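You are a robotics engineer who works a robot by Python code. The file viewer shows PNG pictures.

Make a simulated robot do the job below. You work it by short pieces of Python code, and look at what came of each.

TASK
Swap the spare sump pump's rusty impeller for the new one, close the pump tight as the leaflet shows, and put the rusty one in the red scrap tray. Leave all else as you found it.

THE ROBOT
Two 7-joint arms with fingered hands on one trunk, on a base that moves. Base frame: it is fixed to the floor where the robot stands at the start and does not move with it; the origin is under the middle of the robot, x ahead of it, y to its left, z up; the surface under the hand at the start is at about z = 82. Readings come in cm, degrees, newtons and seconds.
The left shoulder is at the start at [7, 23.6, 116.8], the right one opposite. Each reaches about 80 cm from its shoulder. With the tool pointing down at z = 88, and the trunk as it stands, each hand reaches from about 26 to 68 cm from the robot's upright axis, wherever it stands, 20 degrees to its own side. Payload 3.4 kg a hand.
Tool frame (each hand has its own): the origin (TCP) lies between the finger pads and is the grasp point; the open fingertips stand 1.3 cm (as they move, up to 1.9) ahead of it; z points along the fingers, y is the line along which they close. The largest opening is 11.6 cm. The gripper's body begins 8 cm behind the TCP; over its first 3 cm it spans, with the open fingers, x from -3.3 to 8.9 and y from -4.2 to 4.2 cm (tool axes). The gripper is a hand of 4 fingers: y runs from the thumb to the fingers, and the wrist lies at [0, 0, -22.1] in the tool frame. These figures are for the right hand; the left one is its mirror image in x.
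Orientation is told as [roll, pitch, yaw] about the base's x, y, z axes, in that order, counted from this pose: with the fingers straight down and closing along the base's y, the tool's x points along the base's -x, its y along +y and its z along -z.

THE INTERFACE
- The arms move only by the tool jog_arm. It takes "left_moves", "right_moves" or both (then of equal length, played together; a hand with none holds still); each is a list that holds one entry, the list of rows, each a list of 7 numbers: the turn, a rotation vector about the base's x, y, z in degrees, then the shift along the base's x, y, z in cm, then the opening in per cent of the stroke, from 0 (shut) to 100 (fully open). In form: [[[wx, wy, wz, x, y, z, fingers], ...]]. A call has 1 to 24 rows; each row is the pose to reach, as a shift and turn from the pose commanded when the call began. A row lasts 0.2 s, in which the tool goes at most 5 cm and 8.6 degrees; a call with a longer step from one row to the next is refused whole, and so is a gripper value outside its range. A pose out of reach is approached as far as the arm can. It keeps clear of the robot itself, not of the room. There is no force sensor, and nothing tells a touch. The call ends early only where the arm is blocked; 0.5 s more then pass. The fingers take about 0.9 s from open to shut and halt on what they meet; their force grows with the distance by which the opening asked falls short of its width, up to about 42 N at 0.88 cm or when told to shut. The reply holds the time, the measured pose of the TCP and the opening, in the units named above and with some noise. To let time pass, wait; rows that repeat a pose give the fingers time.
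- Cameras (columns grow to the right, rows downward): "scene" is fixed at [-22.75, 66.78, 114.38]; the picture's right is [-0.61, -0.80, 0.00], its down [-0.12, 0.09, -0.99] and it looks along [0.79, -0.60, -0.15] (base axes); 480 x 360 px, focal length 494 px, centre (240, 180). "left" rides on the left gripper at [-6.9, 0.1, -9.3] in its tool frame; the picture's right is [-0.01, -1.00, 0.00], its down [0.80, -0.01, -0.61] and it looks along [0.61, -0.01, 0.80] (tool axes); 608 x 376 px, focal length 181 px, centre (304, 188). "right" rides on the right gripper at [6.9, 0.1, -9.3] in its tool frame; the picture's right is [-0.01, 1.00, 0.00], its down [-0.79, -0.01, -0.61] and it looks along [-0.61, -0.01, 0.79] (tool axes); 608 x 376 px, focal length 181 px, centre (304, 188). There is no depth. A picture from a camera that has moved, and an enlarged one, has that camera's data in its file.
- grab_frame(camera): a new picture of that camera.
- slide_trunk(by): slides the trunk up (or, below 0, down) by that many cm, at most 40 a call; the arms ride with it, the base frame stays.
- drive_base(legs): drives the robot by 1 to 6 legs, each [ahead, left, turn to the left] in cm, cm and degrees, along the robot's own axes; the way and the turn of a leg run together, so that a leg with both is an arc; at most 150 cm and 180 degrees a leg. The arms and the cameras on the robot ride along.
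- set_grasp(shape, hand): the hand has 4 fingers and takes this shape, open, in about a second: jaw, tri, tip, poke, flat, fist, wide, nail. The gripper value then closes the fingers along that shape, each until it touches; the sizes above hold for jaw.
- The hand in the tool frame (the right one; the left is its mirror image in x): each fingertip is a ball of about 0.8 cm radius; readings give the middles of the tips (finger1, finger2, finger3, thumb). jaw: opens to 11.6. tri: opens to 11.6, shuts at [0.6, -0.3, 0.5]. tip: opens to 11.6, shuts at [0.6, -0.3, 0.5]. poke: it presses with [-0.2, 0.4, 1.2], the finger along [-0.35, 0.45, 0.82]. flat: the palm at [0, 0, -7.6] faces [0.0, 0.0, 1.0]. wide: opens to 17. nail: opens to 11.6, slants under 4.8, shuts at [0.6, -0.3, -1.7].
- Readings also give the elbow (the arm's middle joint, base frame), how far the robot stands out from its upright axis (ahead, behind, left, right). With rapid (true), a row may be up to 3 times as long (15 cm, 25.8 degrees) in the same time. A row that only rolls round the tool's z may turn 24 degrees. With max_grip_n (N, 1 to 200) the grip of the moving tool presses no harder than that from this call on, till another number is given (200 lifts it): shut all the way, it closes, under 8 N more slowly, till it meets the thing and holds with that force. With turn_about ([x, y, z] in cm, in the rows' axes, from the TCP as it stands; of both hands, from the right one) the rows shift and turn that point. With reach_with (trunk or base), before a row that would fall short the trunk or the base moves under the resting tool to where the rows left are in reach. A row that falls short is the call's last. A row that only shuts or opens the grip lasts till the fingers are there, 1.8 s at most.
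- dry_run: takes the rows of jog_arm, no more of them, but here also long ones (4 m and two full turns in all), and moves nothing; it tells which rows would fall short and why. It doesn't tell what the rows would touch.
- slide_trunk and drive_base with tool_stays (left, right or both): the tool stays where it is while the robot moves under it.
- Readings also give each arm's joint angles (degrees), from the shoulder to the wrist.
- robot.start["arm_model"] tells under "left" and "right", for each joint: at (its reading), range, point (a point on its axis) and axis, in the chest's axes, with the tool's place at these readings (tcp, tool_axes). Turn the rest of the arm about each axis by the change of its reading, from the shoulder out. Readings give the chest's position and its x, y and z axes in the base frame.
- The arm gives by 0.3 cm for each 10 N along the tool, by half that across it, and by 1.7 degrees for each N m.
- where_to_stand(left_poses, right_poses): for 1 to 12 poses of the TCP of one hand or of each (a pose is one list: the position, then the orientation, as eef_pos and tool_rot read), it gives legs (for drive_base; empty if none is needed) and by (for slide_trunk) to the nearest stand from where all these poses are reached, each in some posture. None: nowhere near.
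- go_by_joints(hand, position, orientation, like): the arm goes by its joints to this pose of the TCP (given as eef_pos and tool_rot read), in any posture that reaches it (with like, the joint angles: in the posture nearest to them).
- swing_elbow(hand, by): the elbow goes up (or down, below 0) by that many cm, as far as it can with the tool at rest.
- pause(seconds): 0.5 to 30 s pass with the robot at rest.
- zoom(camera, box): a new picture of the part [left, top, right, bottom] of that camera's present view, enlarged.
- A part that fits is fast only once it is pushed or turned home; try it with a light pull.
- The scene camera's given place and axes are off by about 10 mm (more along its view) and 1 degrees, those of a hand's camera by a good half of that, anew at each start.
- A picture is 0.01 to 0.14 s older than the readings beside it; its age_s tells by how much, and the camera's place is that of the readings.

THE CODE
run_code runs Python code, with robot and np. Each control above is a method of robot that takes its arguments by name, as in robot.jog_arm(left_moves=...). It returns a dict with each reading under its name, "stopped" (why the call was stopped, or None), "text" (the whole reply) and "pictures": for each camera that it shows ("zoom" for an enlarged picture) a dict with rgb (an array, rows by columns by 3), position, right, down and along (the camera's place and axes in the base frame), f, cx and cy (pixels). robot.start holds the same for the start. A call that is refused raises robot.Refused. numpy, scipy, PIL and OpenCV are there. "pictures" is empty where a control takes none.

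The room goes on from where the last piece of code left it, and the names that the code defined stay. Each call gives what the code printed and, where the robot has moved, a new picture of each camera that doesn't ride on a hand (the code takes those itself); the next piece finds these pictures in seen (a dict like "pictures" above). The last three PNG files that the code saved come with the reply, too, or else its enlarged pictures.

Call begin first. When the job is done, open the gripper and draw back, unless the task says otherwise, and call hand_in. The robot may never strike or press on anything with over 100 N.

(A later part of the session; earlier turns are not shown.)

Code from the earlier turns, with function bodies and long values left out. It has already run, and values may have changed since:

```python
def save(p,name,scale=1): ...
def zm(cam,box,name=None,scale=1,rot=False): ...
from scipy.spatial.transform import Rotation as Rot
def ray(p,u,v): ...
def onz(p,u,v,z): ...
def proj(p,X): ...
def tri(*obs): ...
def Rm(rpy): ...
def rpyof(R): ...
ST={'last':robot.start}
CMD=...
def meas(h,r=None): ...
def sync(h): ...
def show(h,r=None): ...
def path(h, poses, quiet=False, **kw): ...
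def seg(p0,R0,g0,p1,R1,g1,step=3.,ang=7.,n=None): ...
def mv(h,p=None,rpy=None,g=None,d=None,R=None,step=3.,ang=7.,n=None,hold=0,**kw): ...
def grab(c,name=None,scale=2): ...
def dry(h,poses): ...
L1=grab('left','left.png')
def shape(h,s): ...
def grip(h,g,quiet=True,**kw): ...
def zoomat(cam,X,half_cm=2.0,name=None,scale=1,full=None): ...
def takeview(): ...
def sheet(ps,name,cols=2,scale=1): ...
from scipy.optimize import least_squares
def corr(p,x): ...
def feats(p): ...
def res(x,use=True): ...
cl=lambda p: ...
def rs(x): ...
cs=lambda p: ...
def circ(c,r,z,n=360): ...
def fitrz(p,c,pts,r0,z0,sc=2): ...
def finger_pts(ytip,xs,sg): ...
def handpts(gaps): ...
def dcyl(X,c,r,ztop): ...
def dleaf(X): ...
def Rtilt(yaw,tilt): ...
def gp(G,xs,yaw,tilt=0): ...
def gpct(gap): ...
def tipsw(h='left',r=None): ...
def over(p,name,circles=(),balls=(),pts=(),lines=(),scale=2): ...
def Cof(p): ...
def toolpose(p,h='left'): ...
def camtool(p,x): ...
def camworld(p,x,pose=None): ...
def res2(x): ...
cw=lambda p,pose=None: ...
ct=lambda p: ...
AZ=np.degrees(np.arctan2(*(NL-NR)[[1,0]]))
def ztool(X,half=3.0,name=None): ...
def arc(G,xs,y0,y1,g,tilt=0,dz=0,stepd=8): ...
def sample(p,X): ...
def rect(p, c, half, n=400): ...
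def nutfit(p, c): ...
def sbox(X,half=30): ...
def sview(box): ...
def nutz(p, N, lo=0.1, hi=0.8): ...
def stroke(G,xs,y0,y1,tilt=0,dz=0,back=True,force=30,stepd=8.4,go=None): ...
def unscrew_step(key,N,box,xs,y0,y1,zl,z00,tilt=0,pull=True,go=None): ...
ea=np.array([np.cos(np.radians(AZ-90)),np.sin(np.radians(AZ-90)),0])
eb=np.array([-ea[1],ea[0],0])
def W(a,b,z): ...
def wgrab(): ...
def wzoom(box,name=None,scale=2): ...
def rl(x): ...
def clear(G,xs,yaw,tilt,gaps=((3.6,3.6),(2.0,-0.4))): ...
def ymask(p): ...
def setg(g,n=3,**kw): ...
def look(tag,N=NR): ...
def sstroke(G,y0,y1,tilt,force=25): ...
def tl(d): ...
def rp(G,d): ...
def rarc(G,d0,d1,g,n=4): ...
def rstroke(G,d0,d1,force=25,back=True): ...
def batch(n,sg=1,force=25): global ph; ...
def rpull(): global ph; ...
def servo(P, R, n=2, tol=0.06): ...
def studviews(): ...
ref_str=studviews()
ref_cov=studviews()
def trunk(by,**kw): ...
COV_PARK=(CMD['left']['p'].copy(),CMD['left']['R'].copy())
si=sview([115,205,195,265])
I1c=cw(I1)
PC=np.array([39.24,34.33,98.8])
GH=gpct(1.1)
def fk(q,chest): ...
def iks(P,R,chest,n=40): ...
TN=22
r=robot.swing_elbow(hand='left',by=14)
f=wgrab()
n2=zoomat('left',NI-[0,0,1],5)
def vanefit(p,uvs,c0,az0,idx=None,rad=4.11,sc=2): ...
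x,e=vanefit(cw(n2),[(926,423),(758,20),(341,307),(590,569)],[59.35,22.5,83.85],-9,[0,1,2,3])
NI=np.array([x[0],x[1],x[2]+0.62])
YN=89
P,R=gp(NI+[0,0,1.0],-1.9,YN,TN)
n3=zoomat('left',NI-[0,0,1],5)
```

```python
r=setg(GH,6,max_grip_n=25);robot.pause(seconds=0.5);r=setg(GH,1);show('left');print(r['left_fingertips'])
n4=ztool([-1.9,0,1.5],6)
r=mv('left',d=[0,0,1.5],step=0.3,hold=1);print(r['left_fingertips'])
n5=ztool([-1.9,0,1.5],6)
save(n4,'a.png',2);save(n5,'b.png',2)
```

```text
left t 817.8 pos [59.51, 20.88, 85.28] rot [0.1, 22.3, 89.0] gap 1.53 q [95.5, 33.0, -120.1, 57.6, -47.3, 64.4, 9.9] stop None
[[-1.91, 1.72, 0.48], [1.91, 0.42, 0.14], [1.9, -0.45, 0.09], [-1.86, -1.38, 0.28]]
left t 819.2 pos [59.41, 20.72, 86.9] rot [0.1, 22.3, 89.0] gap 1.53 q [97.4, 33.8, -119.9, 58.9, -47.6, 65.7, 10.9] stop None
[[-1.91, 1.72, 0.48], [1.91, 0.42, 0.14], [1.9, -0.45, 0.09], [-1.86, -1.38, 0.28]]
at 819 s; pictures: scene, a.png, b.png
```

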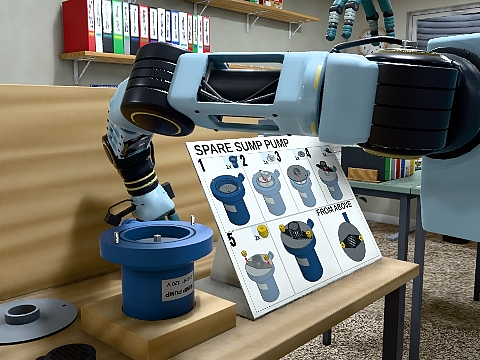

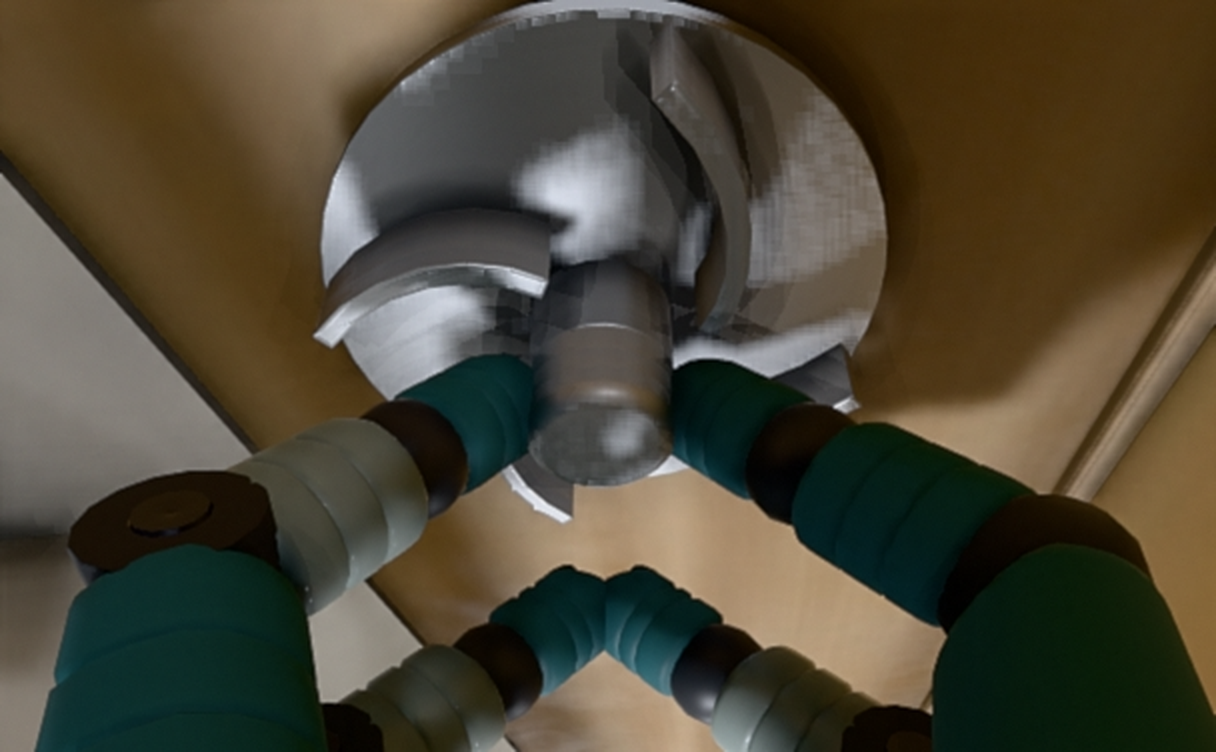

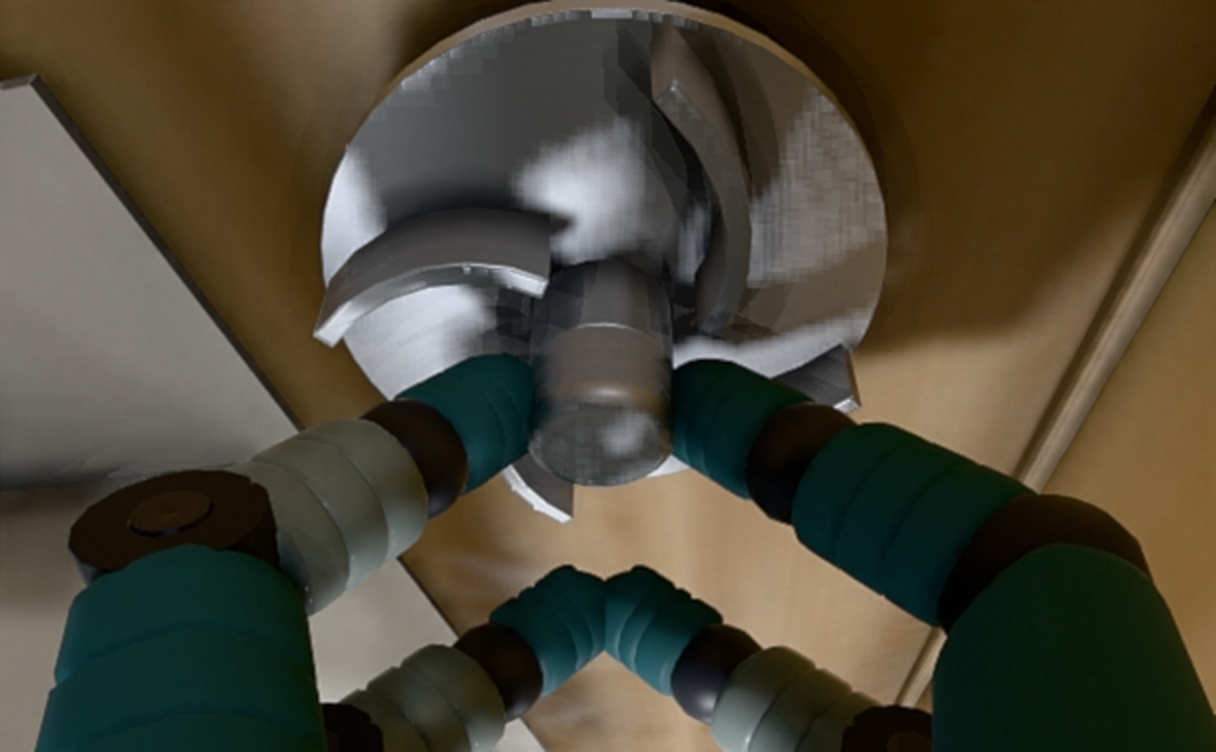

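```python
mv('left',d=[0,0,3],step=1,quiet=True);trunk(8)
mv('left',d=eb*2+[0,0,6],step=1.5,quiet=True);trunk(3);print(ST['last']['left_elbow'])
P,R=gp(W(14,0,105),-1.9,85,TN);mv('left',P,R=R,step=2);print(ST['last']['left_elbow'])
YP=YN-17
P,R=gp(W(0,0,104),-1.9,YP,TN);mv('left',P,R=R,step=2);print(ST['last']['left_elbow'])
P,R=gp(W(0,0,100.2),-1.9,YP,TN);mv('left',P,R=R,step=1,hold=1);print(ST['last']['left_elbow'])
m1=ztool([-1.9,0,1.5],7.5);save(m1,'a.png',2)
ms=sview([110,185,205,256]);save(ms,'b.png',2)
```

```text
left t 821.9 pos [59.5, 20.82, 97.84] rot [0.1, 22.3, 89.0] gap 1.54 q [101.2, 34.4, -120.4, 60.5, -47.0, 68.0, 12.4] stop None
[59.6  20.9  97.85] [0.34, -0.05, 122.46] [39.71, -10.31, 135.44]
left t 824.7 pos [59.29, 22.78, 106.86] rot [0.1, 22.2, 89.2] gap 1.54 q [108.2, 37.3, -120.2, 61.6, -46.3, 74.8, 13.1] stop None
[ 59.26  22.87 106.85] [0.52, 0.07, 125.4] [39.8, -10.18, 138.49]
[29.59, 38.15, 131.32]
left t 826.8 pos [52.81, 35.16, 106.15] rot [0.3, 22.1, 85.2] gap 1.54 q [112.1, 57.6, -121.7, 71.3, -52.5, 81.0, 1.1] stop None
[23.06, 45.3, 130.33]
left t 829.6 pos [38.7, 32.66, 105.2] rot [-0.1, 21.8, 72.0] gap 1.54 q [119.3, 84.4, -120.4, 109.9, -66.1, 85.4, 5.5] stop None
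[12.28, 50.44, 126.83]
left t 830.9 pos [38.58, 32.78, 101.4] rot [-0.1, 22.1, 71.9] gap 1.54 q [114.6, 84.0, -122.3, 109.6, -68.1, 79.7, 3.2] stop None
[12.52, 50.44, 126.74]
at 831 s; pictures: scene, a.png, b.png
```

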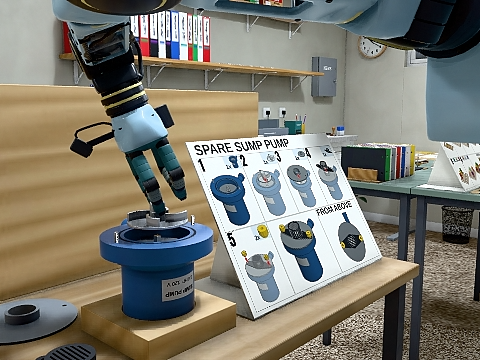

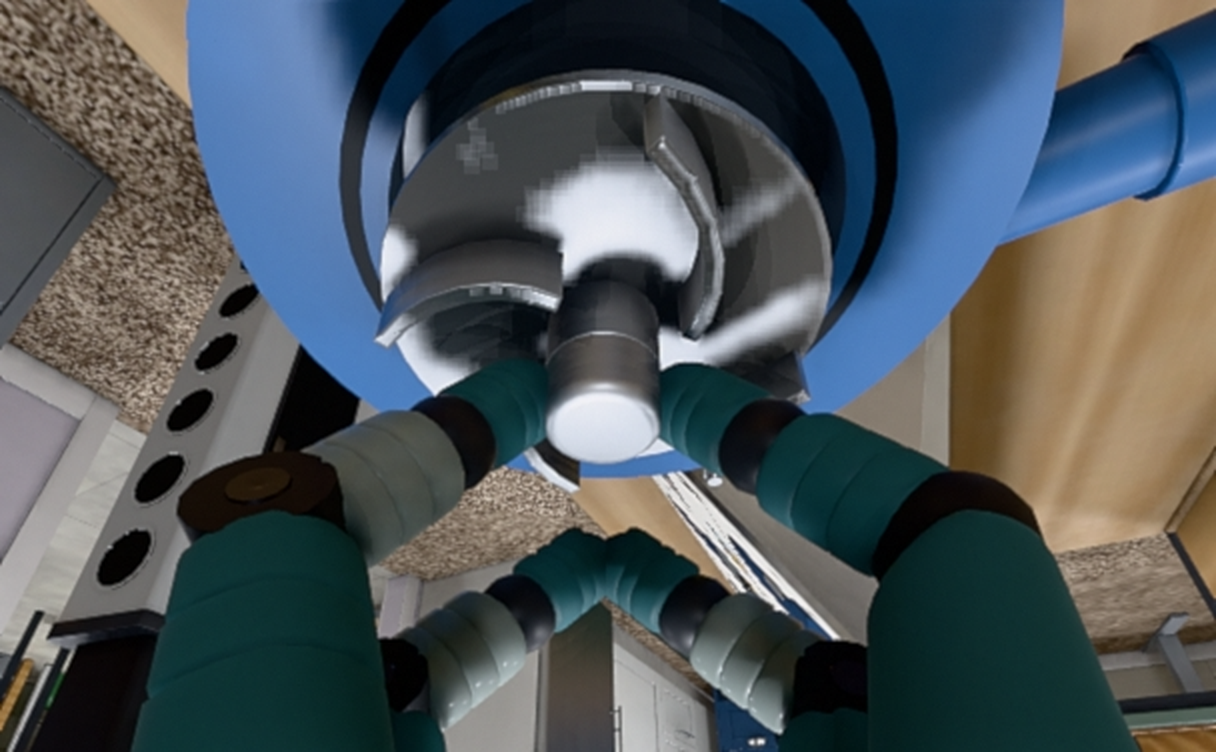

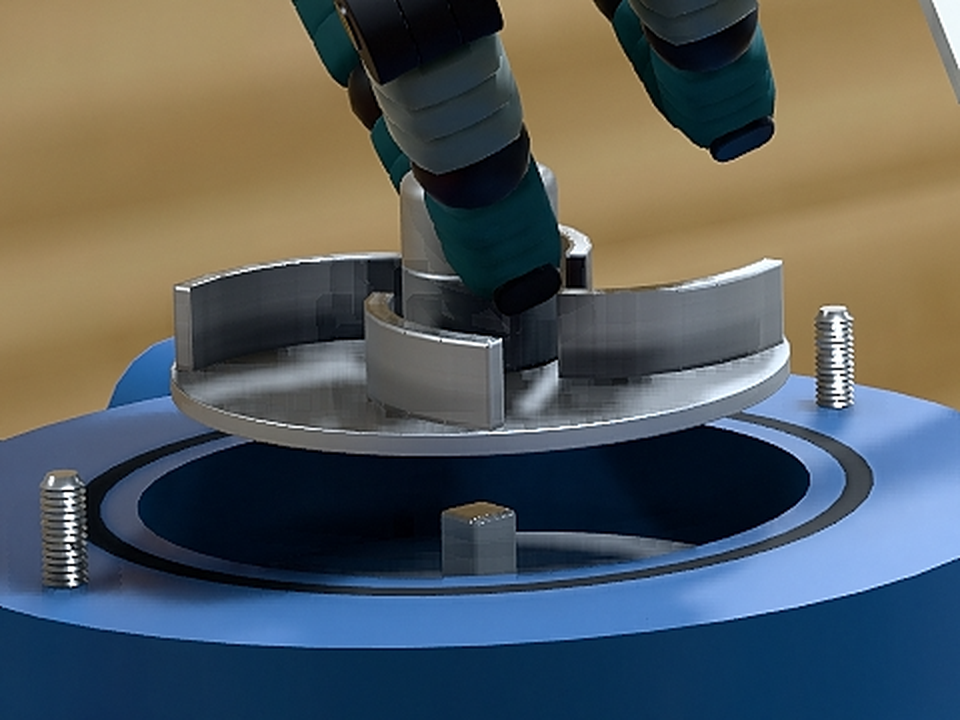

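```python
def cdist(p,c,r,z,pts,sc=2):
    # signed radial misfit (cm) of picture points to a level circle
    return [np.linalg.norm(onz(p,u/sc,v/sc,z)[:2]-c[:2])-r for u,v in pts]
def fitc(p,groups,c0):
    s=least_squares(lambda c:sum([cdist(p,c,r,z,pts) for r,z,pts in groups],[]),c0[:2]);return s.x,np.round(s.fun,2)
print('I1 rings',cdist(I1c,np.array([39.19,34.34]),0,96.57,[(328,335),(921,340),(625,40),(625,638),(271,335),(979,340),(625,690)]))
mc=cw(m1)
ch_,e=fitc(mc,[(5.55,96.57,[(339,180),(897,160),(362,60),(865,35)]),(8.03,96.57,[(187,40),(1063,30),(605,477),(300,345),(940,320)])],PC);print('pump in hand cam',ch_,e)
cs_,e=fitc(ms,[(4.65,96.57,[(138,510),(810,482),(475,577)])],PC);print('pump in scene',cs_,e)
print('shaft in scene',proj(ms,[*PC[:2],96.25])*2)
def impfit(obs,c0,az0,off=None):
    def f_(x):
        r=[];Rt=Rot.from_rotvec(np.radians([x[4],x[5],0])).as_matrix()
        for p,pts,o in obs:
            for k,(u,v) in pts.items():
                a=np.radians(x[3]+90*k);X=x[:3]+Rt@(4.11*np.array([np.cos(a),np.sin(a),0]))+o
                r+=list((proj(p,X)*2-[u,v])/(2*p['f'])*((X-p['position'])@p['along']))
        return r
    s=least_squares(f_,np.r_[c0,az0,0,0]);return s.x,np.round(s.fun,2)
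HP={0:(657,147),1:(381,343),2:(574,489),3:(803,398)}
SPp={0:(182,288),1:(495,339),2:(772,261)}
print(impfit([(mc,HP,np.zeros(3))],[*PC[:2],99.6],64))
print(impfit([(mc,HP,np.r_[ch_-PC[:2],0]),(ms,SPp,np.array([0.04,-0.04,0]))],[*PC[:2],99.6],64))
```

```text
I1 rings [np.float64(4.681266725764855), np.float64(4.6331357127581505), np.float64(4.671734526927265), np.float64(4.6475748324648976), np.float64(5.572723486898086), np.float64(5.543048169384521), np.float64(5.544114456352558)]
pump in hand cam [39.23 34.48] [-0.05 -0.01 -0.01 -0.05 -0.16 -0.1  -0.15 -0.08 -0.13]
pump in scene [39.05 34.36] [ 0.04  0.04 -0.01]
shaft in scene [473.98 506.71]
(array([38.91, 34.33, 99.5 , 63.52, -0.34, -1.11]), array([-0.01,  0.01,  0.01, -0.01, -0.02,  0.01,  0.02, -0.01]))
(array([38.96, 34.27, 99.63, 63.65, -0.12, -0.4 ]), array([ 0.  , -0.02, -0.05,  0.06, -0.01,  0.07,  0.08, -0.03,  0.02,
       -0.02, -0.06,  0.06,  0.05,  0.06]))
at 831 s; pictures: none, as the robot has not moved
```

```python
def fitc3(p,groups,c0):
    s=least_squares(lambda c:sum([cdist(p,c,r,z+c[2],pts) for r,z,pts in groups],[]),np.r_[c0[:2],0]);return s.x,np.round(s.fun,2)
print(fitc3(mc,[(5.55,96.57,[(339,180),(897,160),(362,60),(865,35)]),(8.03,96.57,[(187,40),(1063,30),(605,477),(300,345),(940,320)])],PC))
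print(fitc3(mc,[(4.25,98.3,[(381,262),(832,262),(600,80),(430,150),(790,160)])],PC))
SH=onz(ms,479/2,511/2,96.25);print(SH,[proj(ms,[*SH[:2],z])*2 for z in (96.25,98.2,99.6)])
print('scene px per cm',2*ms['f']/((SH-ms['position'])@ms['along']),ms['right'])
over(mc,'a.png',[([39.23,34.48],5.55,96.57),([39.23,34.48],8.03,96.57),([38.91,34.33],4.25,98.25)])
```

```text
(array([39.22, 34.41, -0.15]), array([ 0.01,  0.05,  0.04, -0.01, -0.07, -0.01, -0.  ,  0.04, -0.01]))
(array([39.  , 34.49,  0.18]), array([-0.02,  0.02, -0.  ,  0.03, -0.03]))
[38.99 34.38 96.25] [array([479., 511.]), array([475.79, 376.6 ]), array([473.46, 279.4 ])]
scene px per cm 70.64521562950006 [-0.6 -0.8  0. ]
at 831 s; pictures: a.png
```

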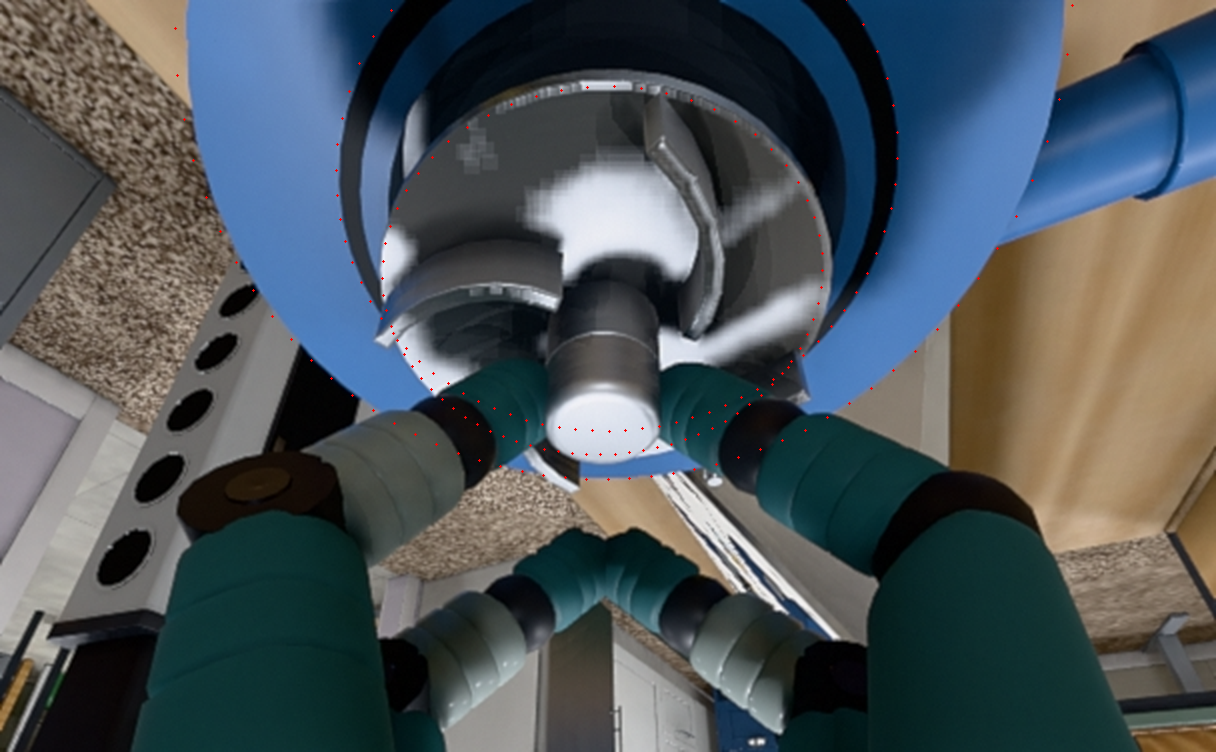

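```python
mv('left',d=[0.23,-0.09,-1.45],rpy=[0,TN,YP+0.4],step=0.5,hold=2)
m2=ztool([-1.9,0,1.5],7.5);save(m2,'a.png',2)
ms2=sview([110,185,205,256]);save(ms2,'b.png',2)
```

```text
left t 832.0 pos [38.85, 32.63, 99.94] rot [-0.1, 22.3, 72.6] gap 1.54 q [112.6, 83.0, -123.0, 108.8, -68.3, 77.0, 2.9] stop None
at 832 s; pictures: scene, a.png, b.png
```

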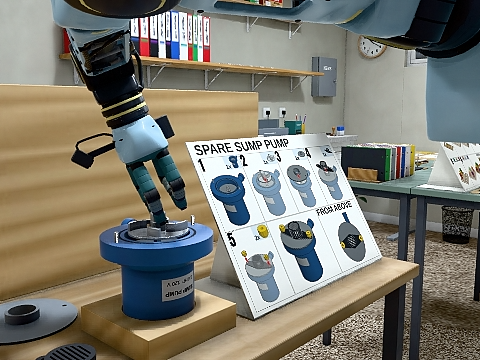

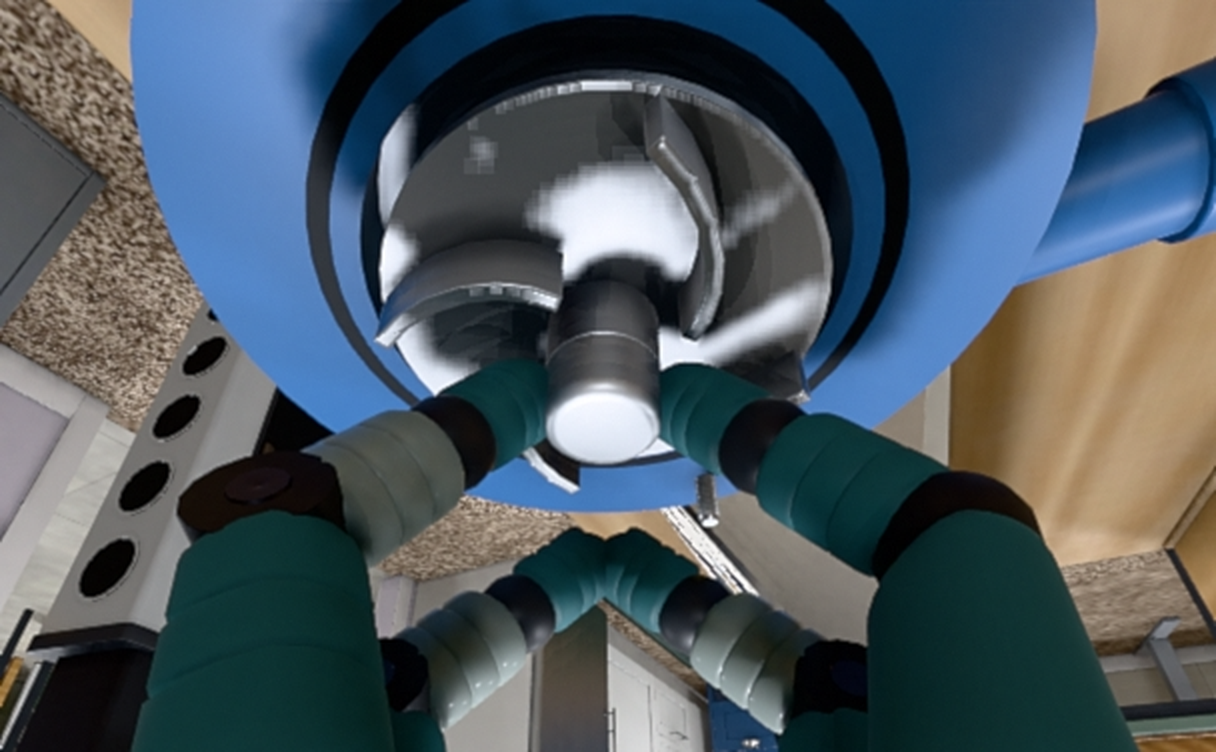

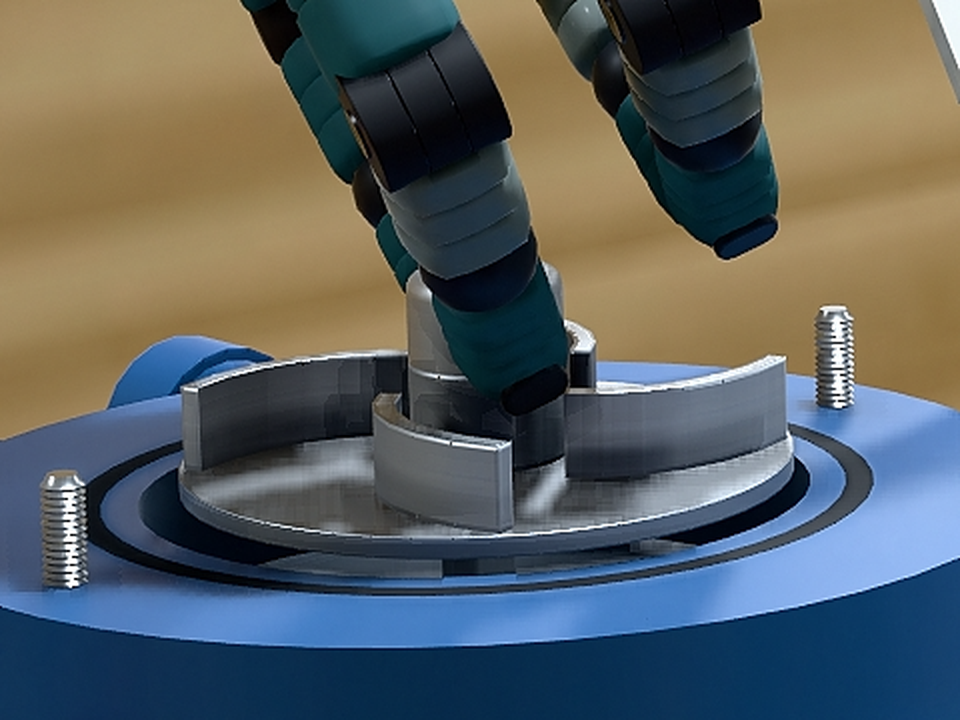

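```python
mv('left',d=[0.035,0.11,-0.15],hold=2,quiet=True);a0=sview([110,185,205,256])
out=[a0];hs=[]
for k in range(2):
    r=mv('left',d=[0,0,-0.35],step=0.12,hold=2);print(CMD['left']['p'],r['left_fingertips'])
    out.append(sview([110,185,205,256]));hs.append(ztool([-1.9,0,1.5],7.5))
sheet(out,'a.png',2,1.3);sheet(hs,'b.png')
```

```text
left t 833.8 pos [38.92, 32.71, 99.5] rot [-0.1, 22.3, 72.6] gap 1.54 q [112.0, 82.8, -123.2, 108.4, -68.4, 76.4, 2.4] stop None
[39.02 32.85 99.43] [[-1.91, 1.72, 0.48], [1.91, 0.42, 0.14], [1.9, -0.45, 0.09], [-1.91, -1.39, 0.37]]
left t 834.9 pos [38.79, 32.7, 99.04] rot [-0.1, 22.3, 72.6] gap 1.54 q [111.4, 82.7, -123.4, 108.3, -68.6, 75.7, 2.1] stop None
[39.02 32.85 99.08] [[-1.91, 1.72, 0.48], [1.91, 0.42, 0.14], [1.9, -0.45, 0.09], [-1.91, -1.39, 0.37]]
at 835 s; pictures: scene, a.png, b.png
```

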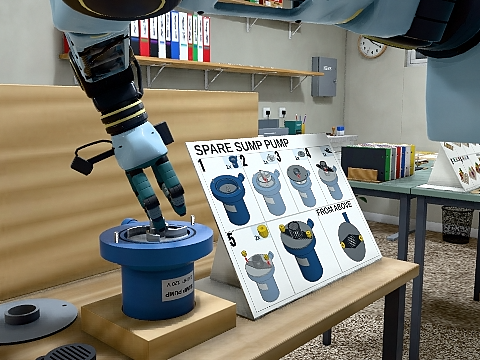

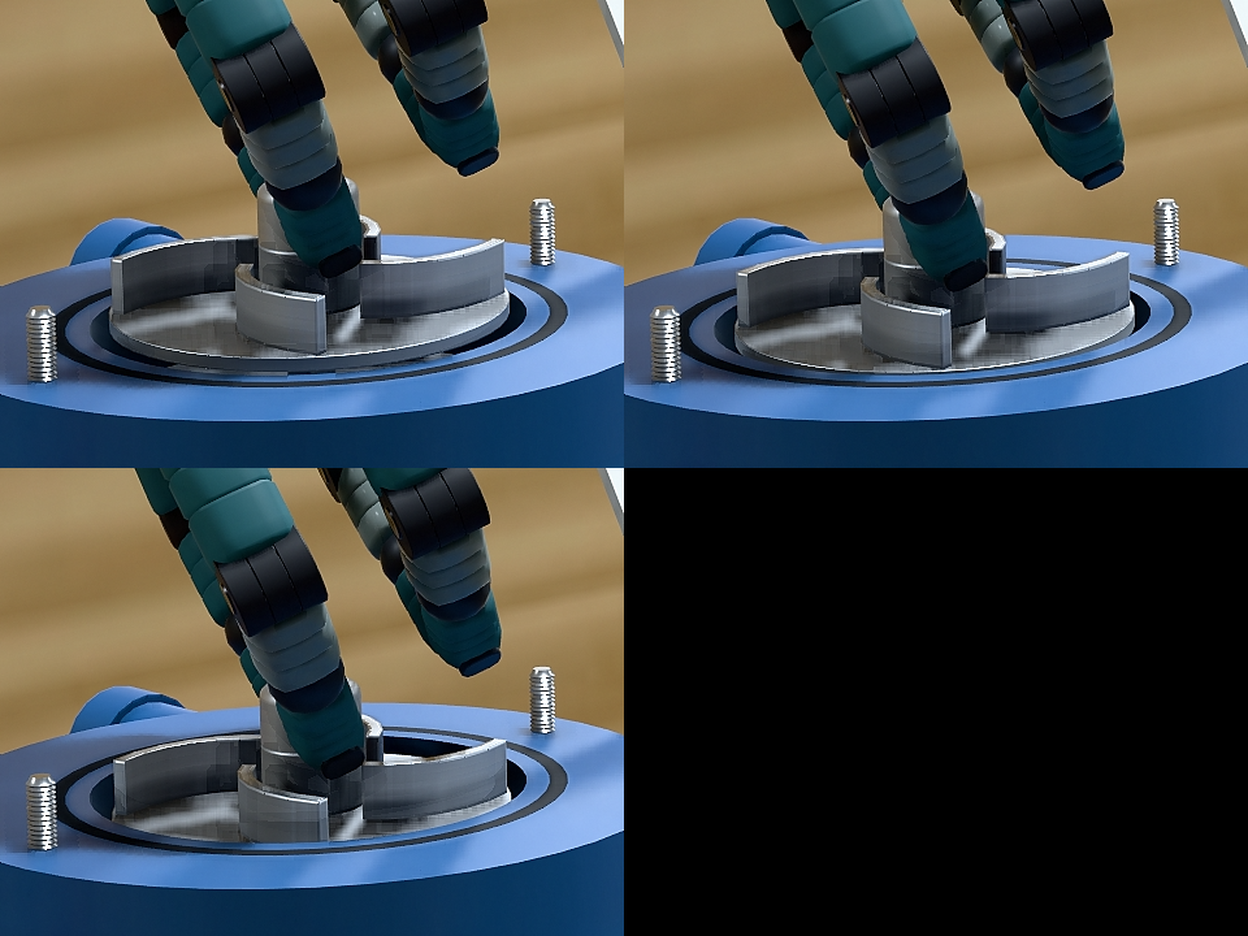

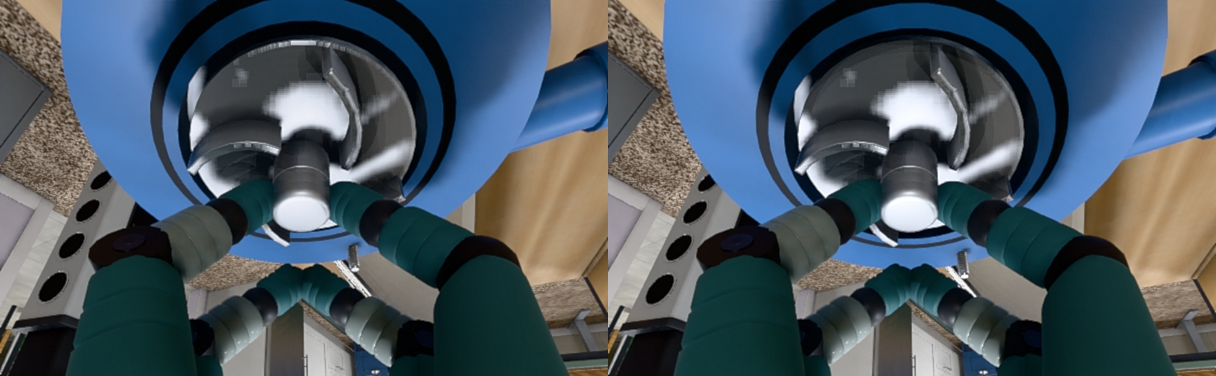

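```python
for dz in (-0.6,-0.4,-0.25):
    r=mv('left',d=[0,0,dz],step=0.15,hold=2,quiet=True);print(CMD['left']['p'],r['left_eef_pos'],toolpose(wgrab())[0],r['left_fingertips'])
sn_=sview([115,205,195,265]);sheet([si,sn_],'a.png',2,1.3)
```

```text
[39.02 32.85 98.48] [38.9, 32.75, 98.45] [38.91 32.76 98.46] [[-1.91, 1.72, 0.48], [1.91, 0.42, 0.14], [1.9, -0.45, 0.09], [-1.91, -1.39, 0.37]]
[39.02 32.85 98.08] [38.79, 32.72, 98.03] [38.83 32.74 98.11] [[-1.91, 1.72, 0.48], [1.91, 0.42, 0.14], [1.9, -0.45, 0.09], [-1.91, -1.39, 0.37]]
[39.02 32.85 97.83] [38.71, 32.73, 98.06] [38.84 32.76 98.07] [[-1.91, 1.72, 0.48], [1.91, 0.42, 0.14], [1.9, -0.45, 0.09], [-1.91, -1.39, 0.37]]
at 838 s; pictures: scene, a.png
```

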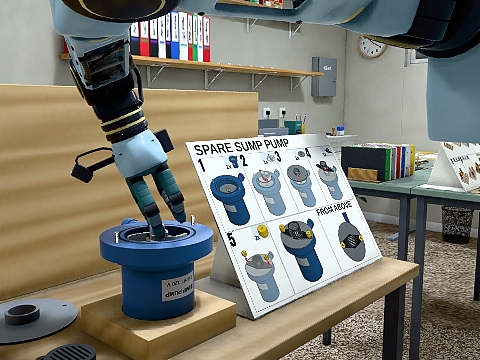

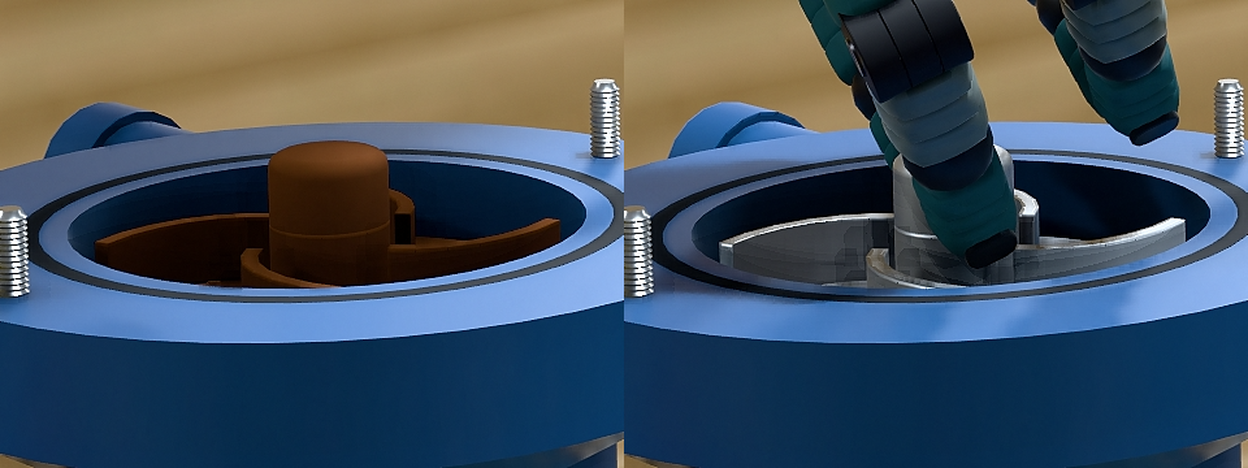

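```python
mv('left',d=[0,0,0.2],quiet=True)
setg(gpct(3.1),5);robot.pause(seconds=0.8)
mv('left',d=[0,0,3],step=0.6,quiet=True);mv('left',W(0,1,107),[0,0,AZ],hold=1,g=gpct(5.8))
sn_=sview([115,205,195,265]);sheet([si,sn_],'a.png',2,1.3)
zoomat('left',W(0,0,96),8,'b.png',2);print(ST['last']['left_elbow'])
```

```text
left t 844.5 pos [38.92, 35.23, 107.05] rot [-0.4, 0.2, 99.8] gap 5.75 q [119.4, 84.1, -113.7, 120.4, -84.8, 93.0, 45.6] stop None
[12.28, 50.63, 127.15]
at 845 s; pictures: scene, a.png, b.png
```

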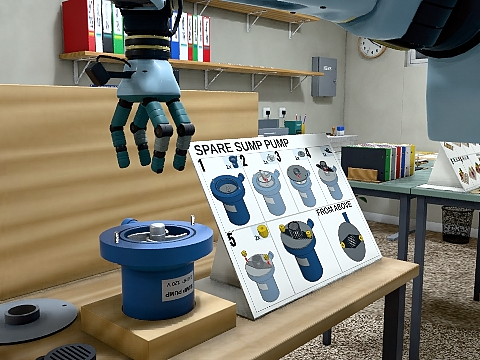

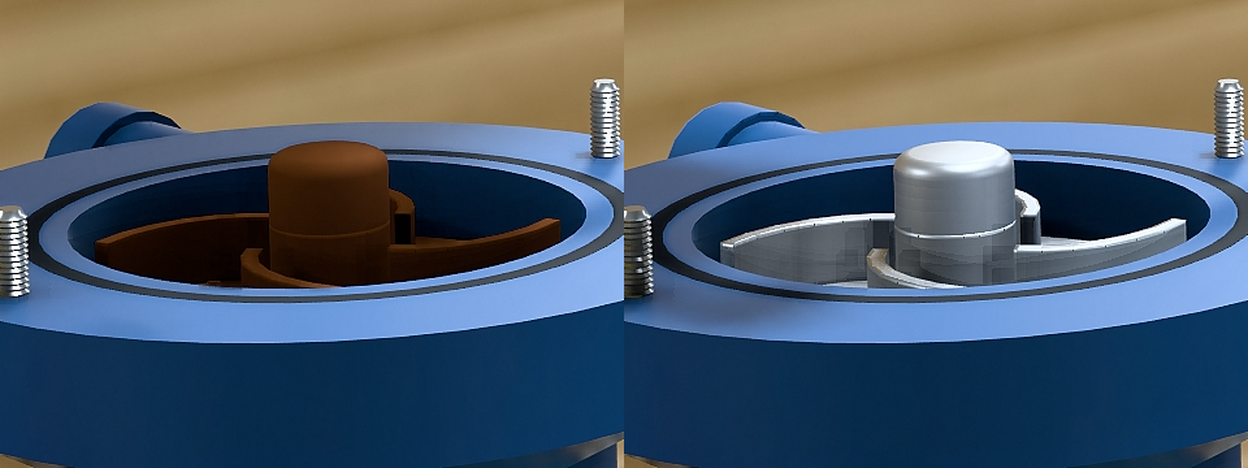

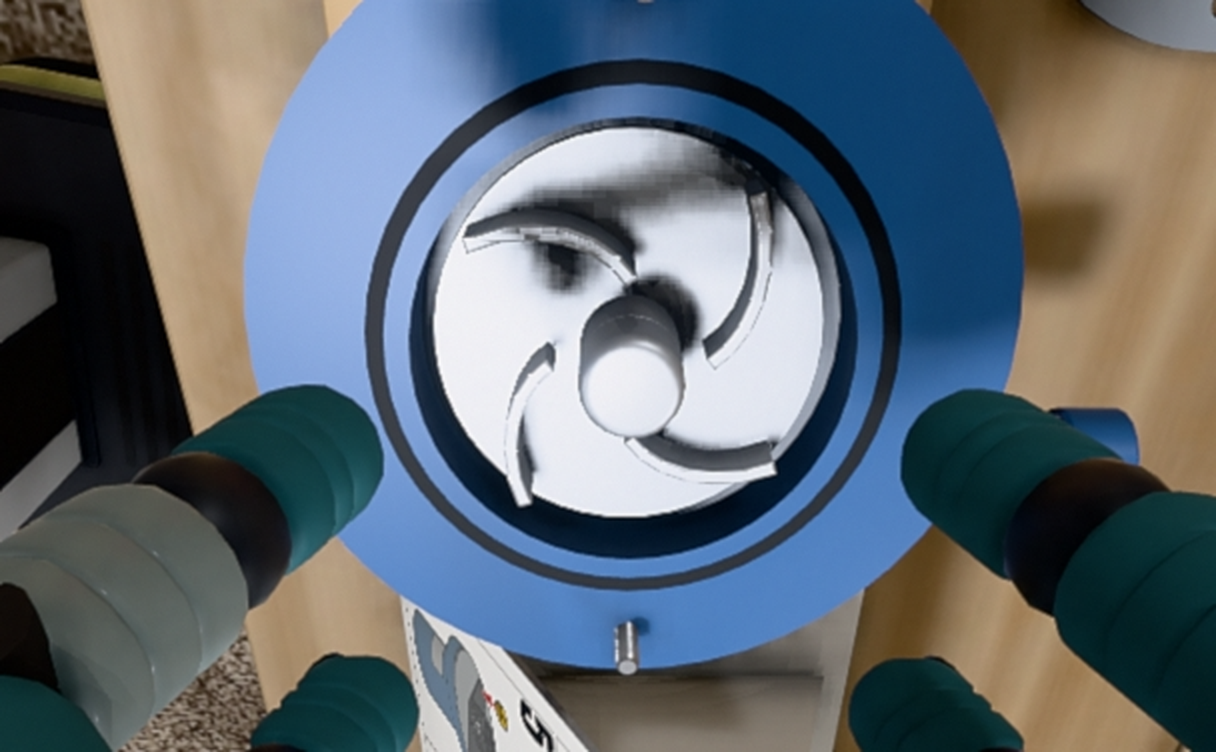

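```python
Pp,Rp=COV_PARK
mv('left',[Pp[0],Pp[1],105],R=Rp);print(ST['last']['left_elbow'])
trunk(-14);print(ST['last']['left_elbow'])
mv('left',[Pp[0],Pp[1],87],R=Rp,step=1.5,hold=1);print(ST['last']['left_elbow'])
f=wgrab();over(cw(f),'a.png',[([54.28,49.58],8.03,82.45),([54.28,49.58],2.44,83.8)],tipsw())
```

```text
left t 846.8 pos [54.08, 49.31, 104.98] rot [0.3, 0.2, 99.7] gap 5.75 q [106.3, 57.1, -115.2, 56.9, -76.2, 85.3, 7.0] stop None
[23.43, 45.09, 129.15]
left t 849.1 pos [54.14, 49.37, 91.11] rot [0.1, 0.1, 99.7] gap 5.75 q [107.2, 56.7, -116.8, 56.9, -75.4, 84.8, 7.0] stop None
[54.41 49.6  91.  ] [0.35, 0.16, 111.52] [39.82, -10.29, 124.65]
[24.05, 44.86, 115.43]
left t 850.6 pos [54.24, 49.46, 87.07] rot [0.2, 0.1, 99.7] gap 5.75 q [102.2, 56.6, -116.8, 56.5, -75.0, 80.0, 6.8] stop None
[23.99, 44.86, 114.02]
at 851 s; pictures: scene, a.png
```

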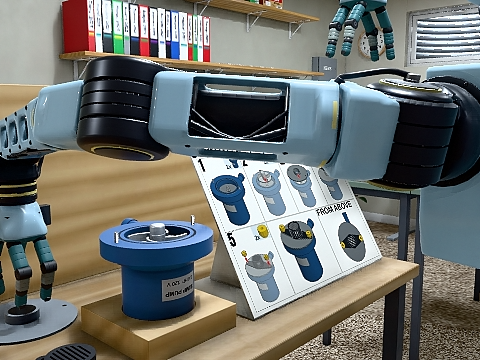

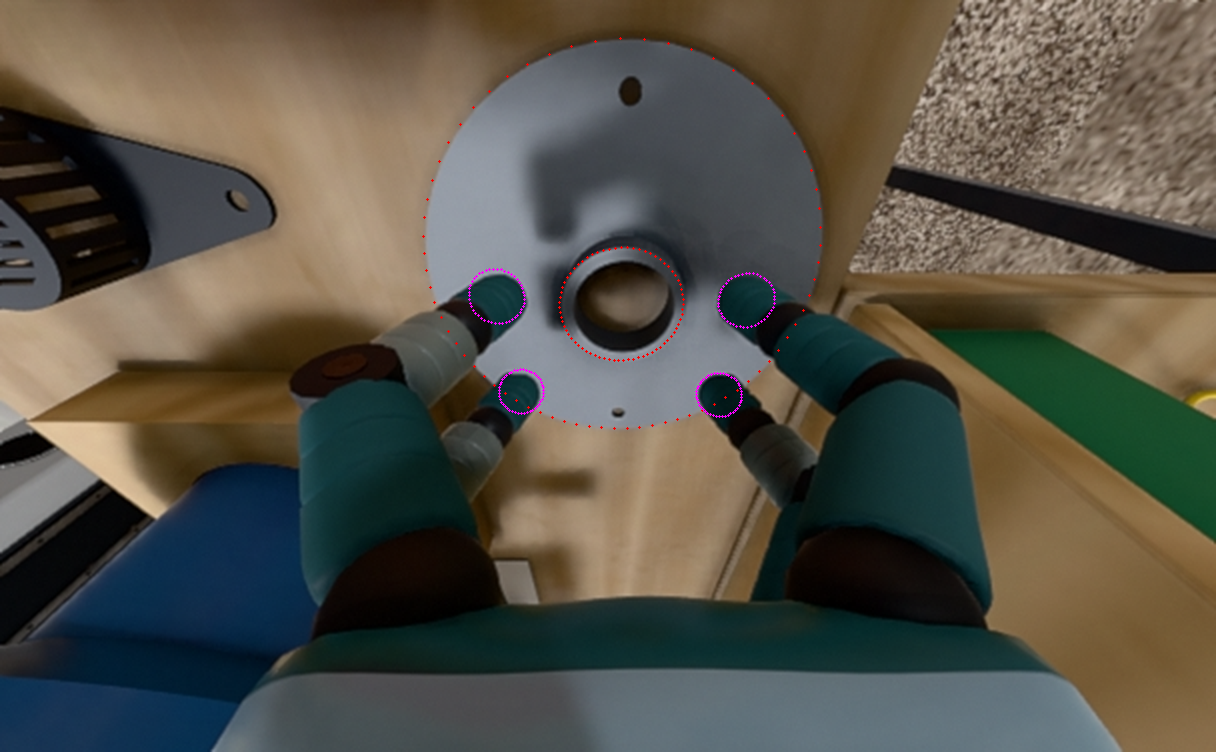

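```python
servo(np.array([54.29,49.58,84.6]),Rp)
e=toolpose(wgrab())[0][2]-83.74;mv('left',d=[0,0,-e],step=0.3,hold=2);print(toolpose(wgrab())[0])
r=setg(gpct(2.6),6,max_grip_n=25);robot.pause(seconds=0.5);r=setg(gpct(2.6),1);show('left');print(r['left_fingertips'])
s0=sview([0,270,90,337])
r=mv('left',d=[0,0,0.6],step=0.2,hold=2);print(r['left_fingertips'])
s1=sview([0,270,90,337]);sheet([s0,s1],'a.png',2,1.3)
def holes():
    return [ztool([-6.8,0,1.3],1.3),ztool([6.8,0,1.3],1.3)]
h0=holes();sheet([over(ct(h),None,pts=[[-6.8,0,1.34],[6.8,0,1.34]],scale=1) for h in h0],'b.png')
```

```text
at [54.32 49.62 84.53] err [ 0.03  0.04 -0.07] [ 0.14  0.12 99.72]
left t 853.4 pos [54.42, 49.49, 83.87] rot [0.1, 0.1, 99.7] gap 5.75 q [97.6, 55.5, -116.5, 54.5, -74.3, 76.2, 5.8] stop None
[54.36 49.56 83.89]
left t 856.7 pos [54.38, 49.49, 83.75] rot [0.0, 0.0, 99.7] gap 3.29 q [97.6, 55.5, -116.5, 54.8, -74.4, 76.1, 6.0] stop None
[[-1.93, 2.24, 0.28], [1.87, 2.17, 0.3], [1.9, -2.06, 0.38], [-1.97, -2.17, 0.34]]
left t 858.2 pos [54.38, 49.45, 84.47] rot [0.0, 0.0, 99.7] gap 3.29 q [98.5, 55.7, -116.4, 55.0, -74.7, 77.0, 6.2] stop None
[[-1.93, 2.24, 0.28], [1.87, 2.17, 0.3], [1.9, -2.06, 0.38], [-1.97, -2.17, 0.34]]
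at 858 s; pictures: scene, a.png, b.png
```

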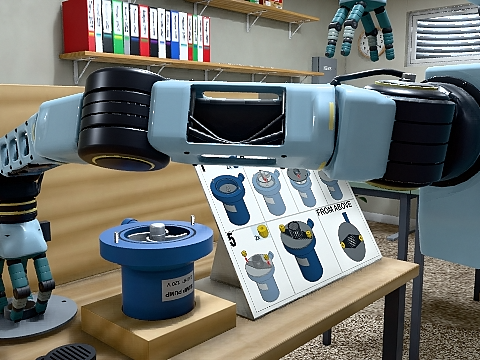

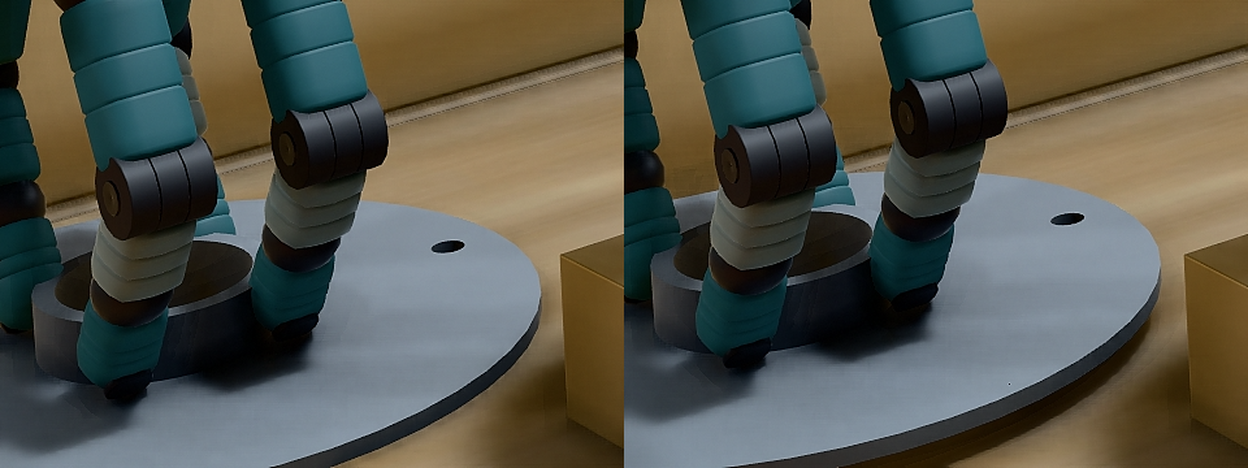

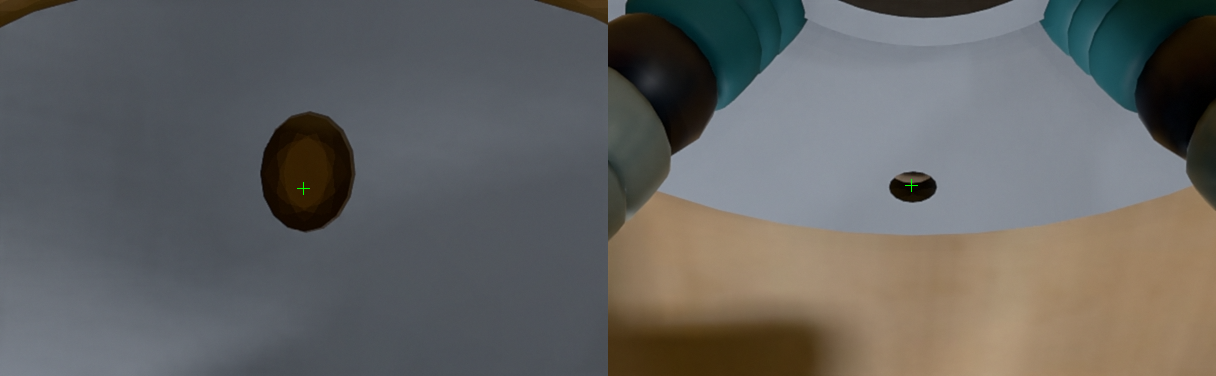

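```python
mv('left',d=[0,0,2],step=0.5,quiet=True);trunk(6);trunk(10.5);print(ST['last']['left_fingertips'])
mv('left',W(6,9,103),[0,0,AZ],step=1.5,quiet=True);mv('left',W(0,0,103),step=1.5,quiet=True)
servo(W(0,0,100.3),Rm([0,0,AZ]));show('left')
def check(z_top=1.34):
    h=holes();s=sview([100,195,210,277])
    sheet([over(ct(x),None,pts=[[-6.8,0,z_top],[6.8,0,z_top]],scale=1) for x in h],'b.png');save(s,'a.png',2);return h,s
h1,s1=check()
```

```text
left t 861.2 pos [54.44, 49.53, 92.47] rot [0.0, 0.0, 99.7] gap 3.26 q [101.4, 56.2, -116.7, 55.8, -74.9, 79.4, 6.4] stop None
[54.55 49.69 92.38] [0.55, 0.27, 117.5] [39.92, -10.14, 130.63]
left t 863.2 pos [54.44, 49.56, 102.9] rot [0.0, 0.0, 99.7] gap 3.28 q [101.2, 56.2, -116.4, 55.7, -75.1, 79.5, 6.4] stop None
[ 54.55  49.69 102.88] [0.35, 0.25, 127.98] [39.83, -10.2, 140.87]
[[-1.93, 2.24, 0.28], [1.87, 2.17, 0.3], [1.9, -2.06, 0.38], [-1.97, -2.17, 0.34]]
at [ 39.16  34.33 100.3 ] err [-0.08 -0.   -0.  ] [ 0.08  0.12 99.69]
left t 871.5 pos [39.11, 34.4, 100.24] rot [0.0, 0.0, 99.7] gap 3.27 q [104.9, 81.4, -116.4, 119.7, -94.0, 78.6, 47.9] stop None
at 872 s; pictures: scene, b.png, a.png
```

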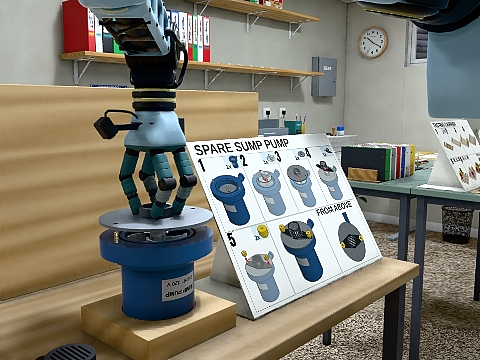

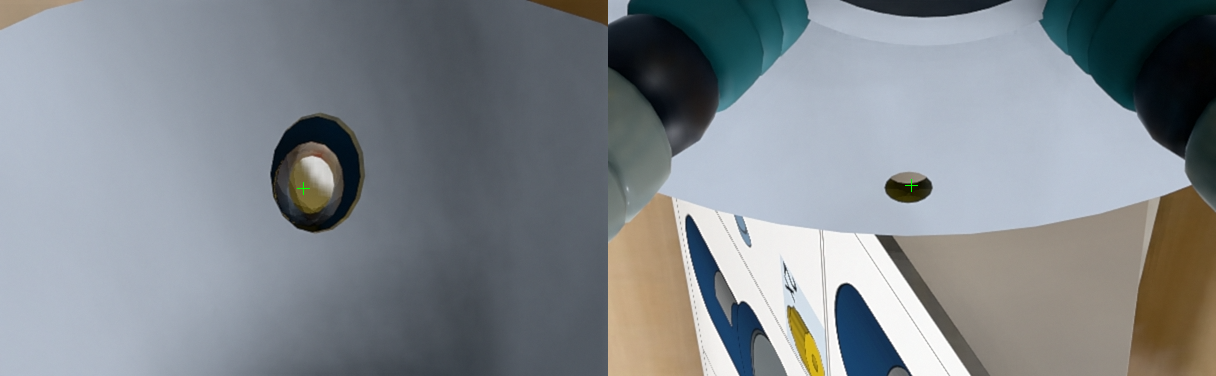

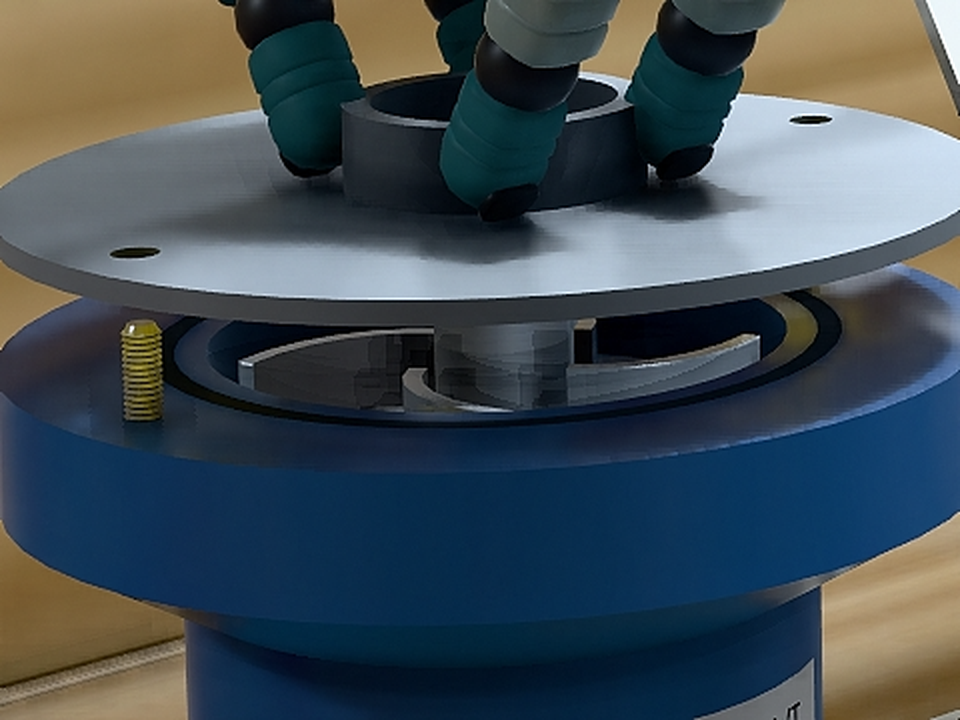

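```python
def t2w(p,X): P,R=toolpose(p);return P+R@X
a=onz(ct(ref_cov[0]),345,165,0.75);b=onz(ct(ref_cov[1]),330,187.5,0.75);print('studs in tool at pickup',a,b,np.linalg.norm(a-b))
A,B=t2w(ref_cov[0],a),t2w(ref_cov[1],b);print(A,B,np.degrees(np.arctan2(*(A-B)[[1,0]])))
a=onz(ct(ref_str[0]),351,145,1.27);b=onz(ct(ref_str[1]),333,176.5,1.27);A,B=t2w(ref_str[0],a),t2w(ref_str[1],b);print(A,B,np.degrees(np.arctan2(*(A-B)[[1,0]])))
hn=onz(ct(h1[0]),318,173,1.34);hf=onz(ct(h1[1]),300.5,187,1.34);sn=onz(ct(h1[0]),311,184,2.27);print(hn,hf,sn)
HN,HF,SN=[t2w(h1[0],x) for x in (hn,hf,sn)];print(HN,HF,SN,np.degrees(np.arctan2(*(HN-HF)[[1,0]])))
```

```text
studs in tool at pickup [-6.78 -0.1   0.75] [ 6.93 -0.05  0.75] 13.710475051715388
[38.09 41.03 98.01] [40.43 27.52 97.98] 99.8224810286774
[38.1  41.12 98.  ] [40.42 27.78 98.  ] 99.82865655323253
[-6.9  -0.11  1.34] [6.83 0.05 1.34] [-6.84 -0.1   2.27]
[38.11 41.14 98.94] [40.25 27.59 98.97] [38.11 41.08 98.01] 99.00873638283257
at 872 s; pictures: none, as the robot has not moved
```

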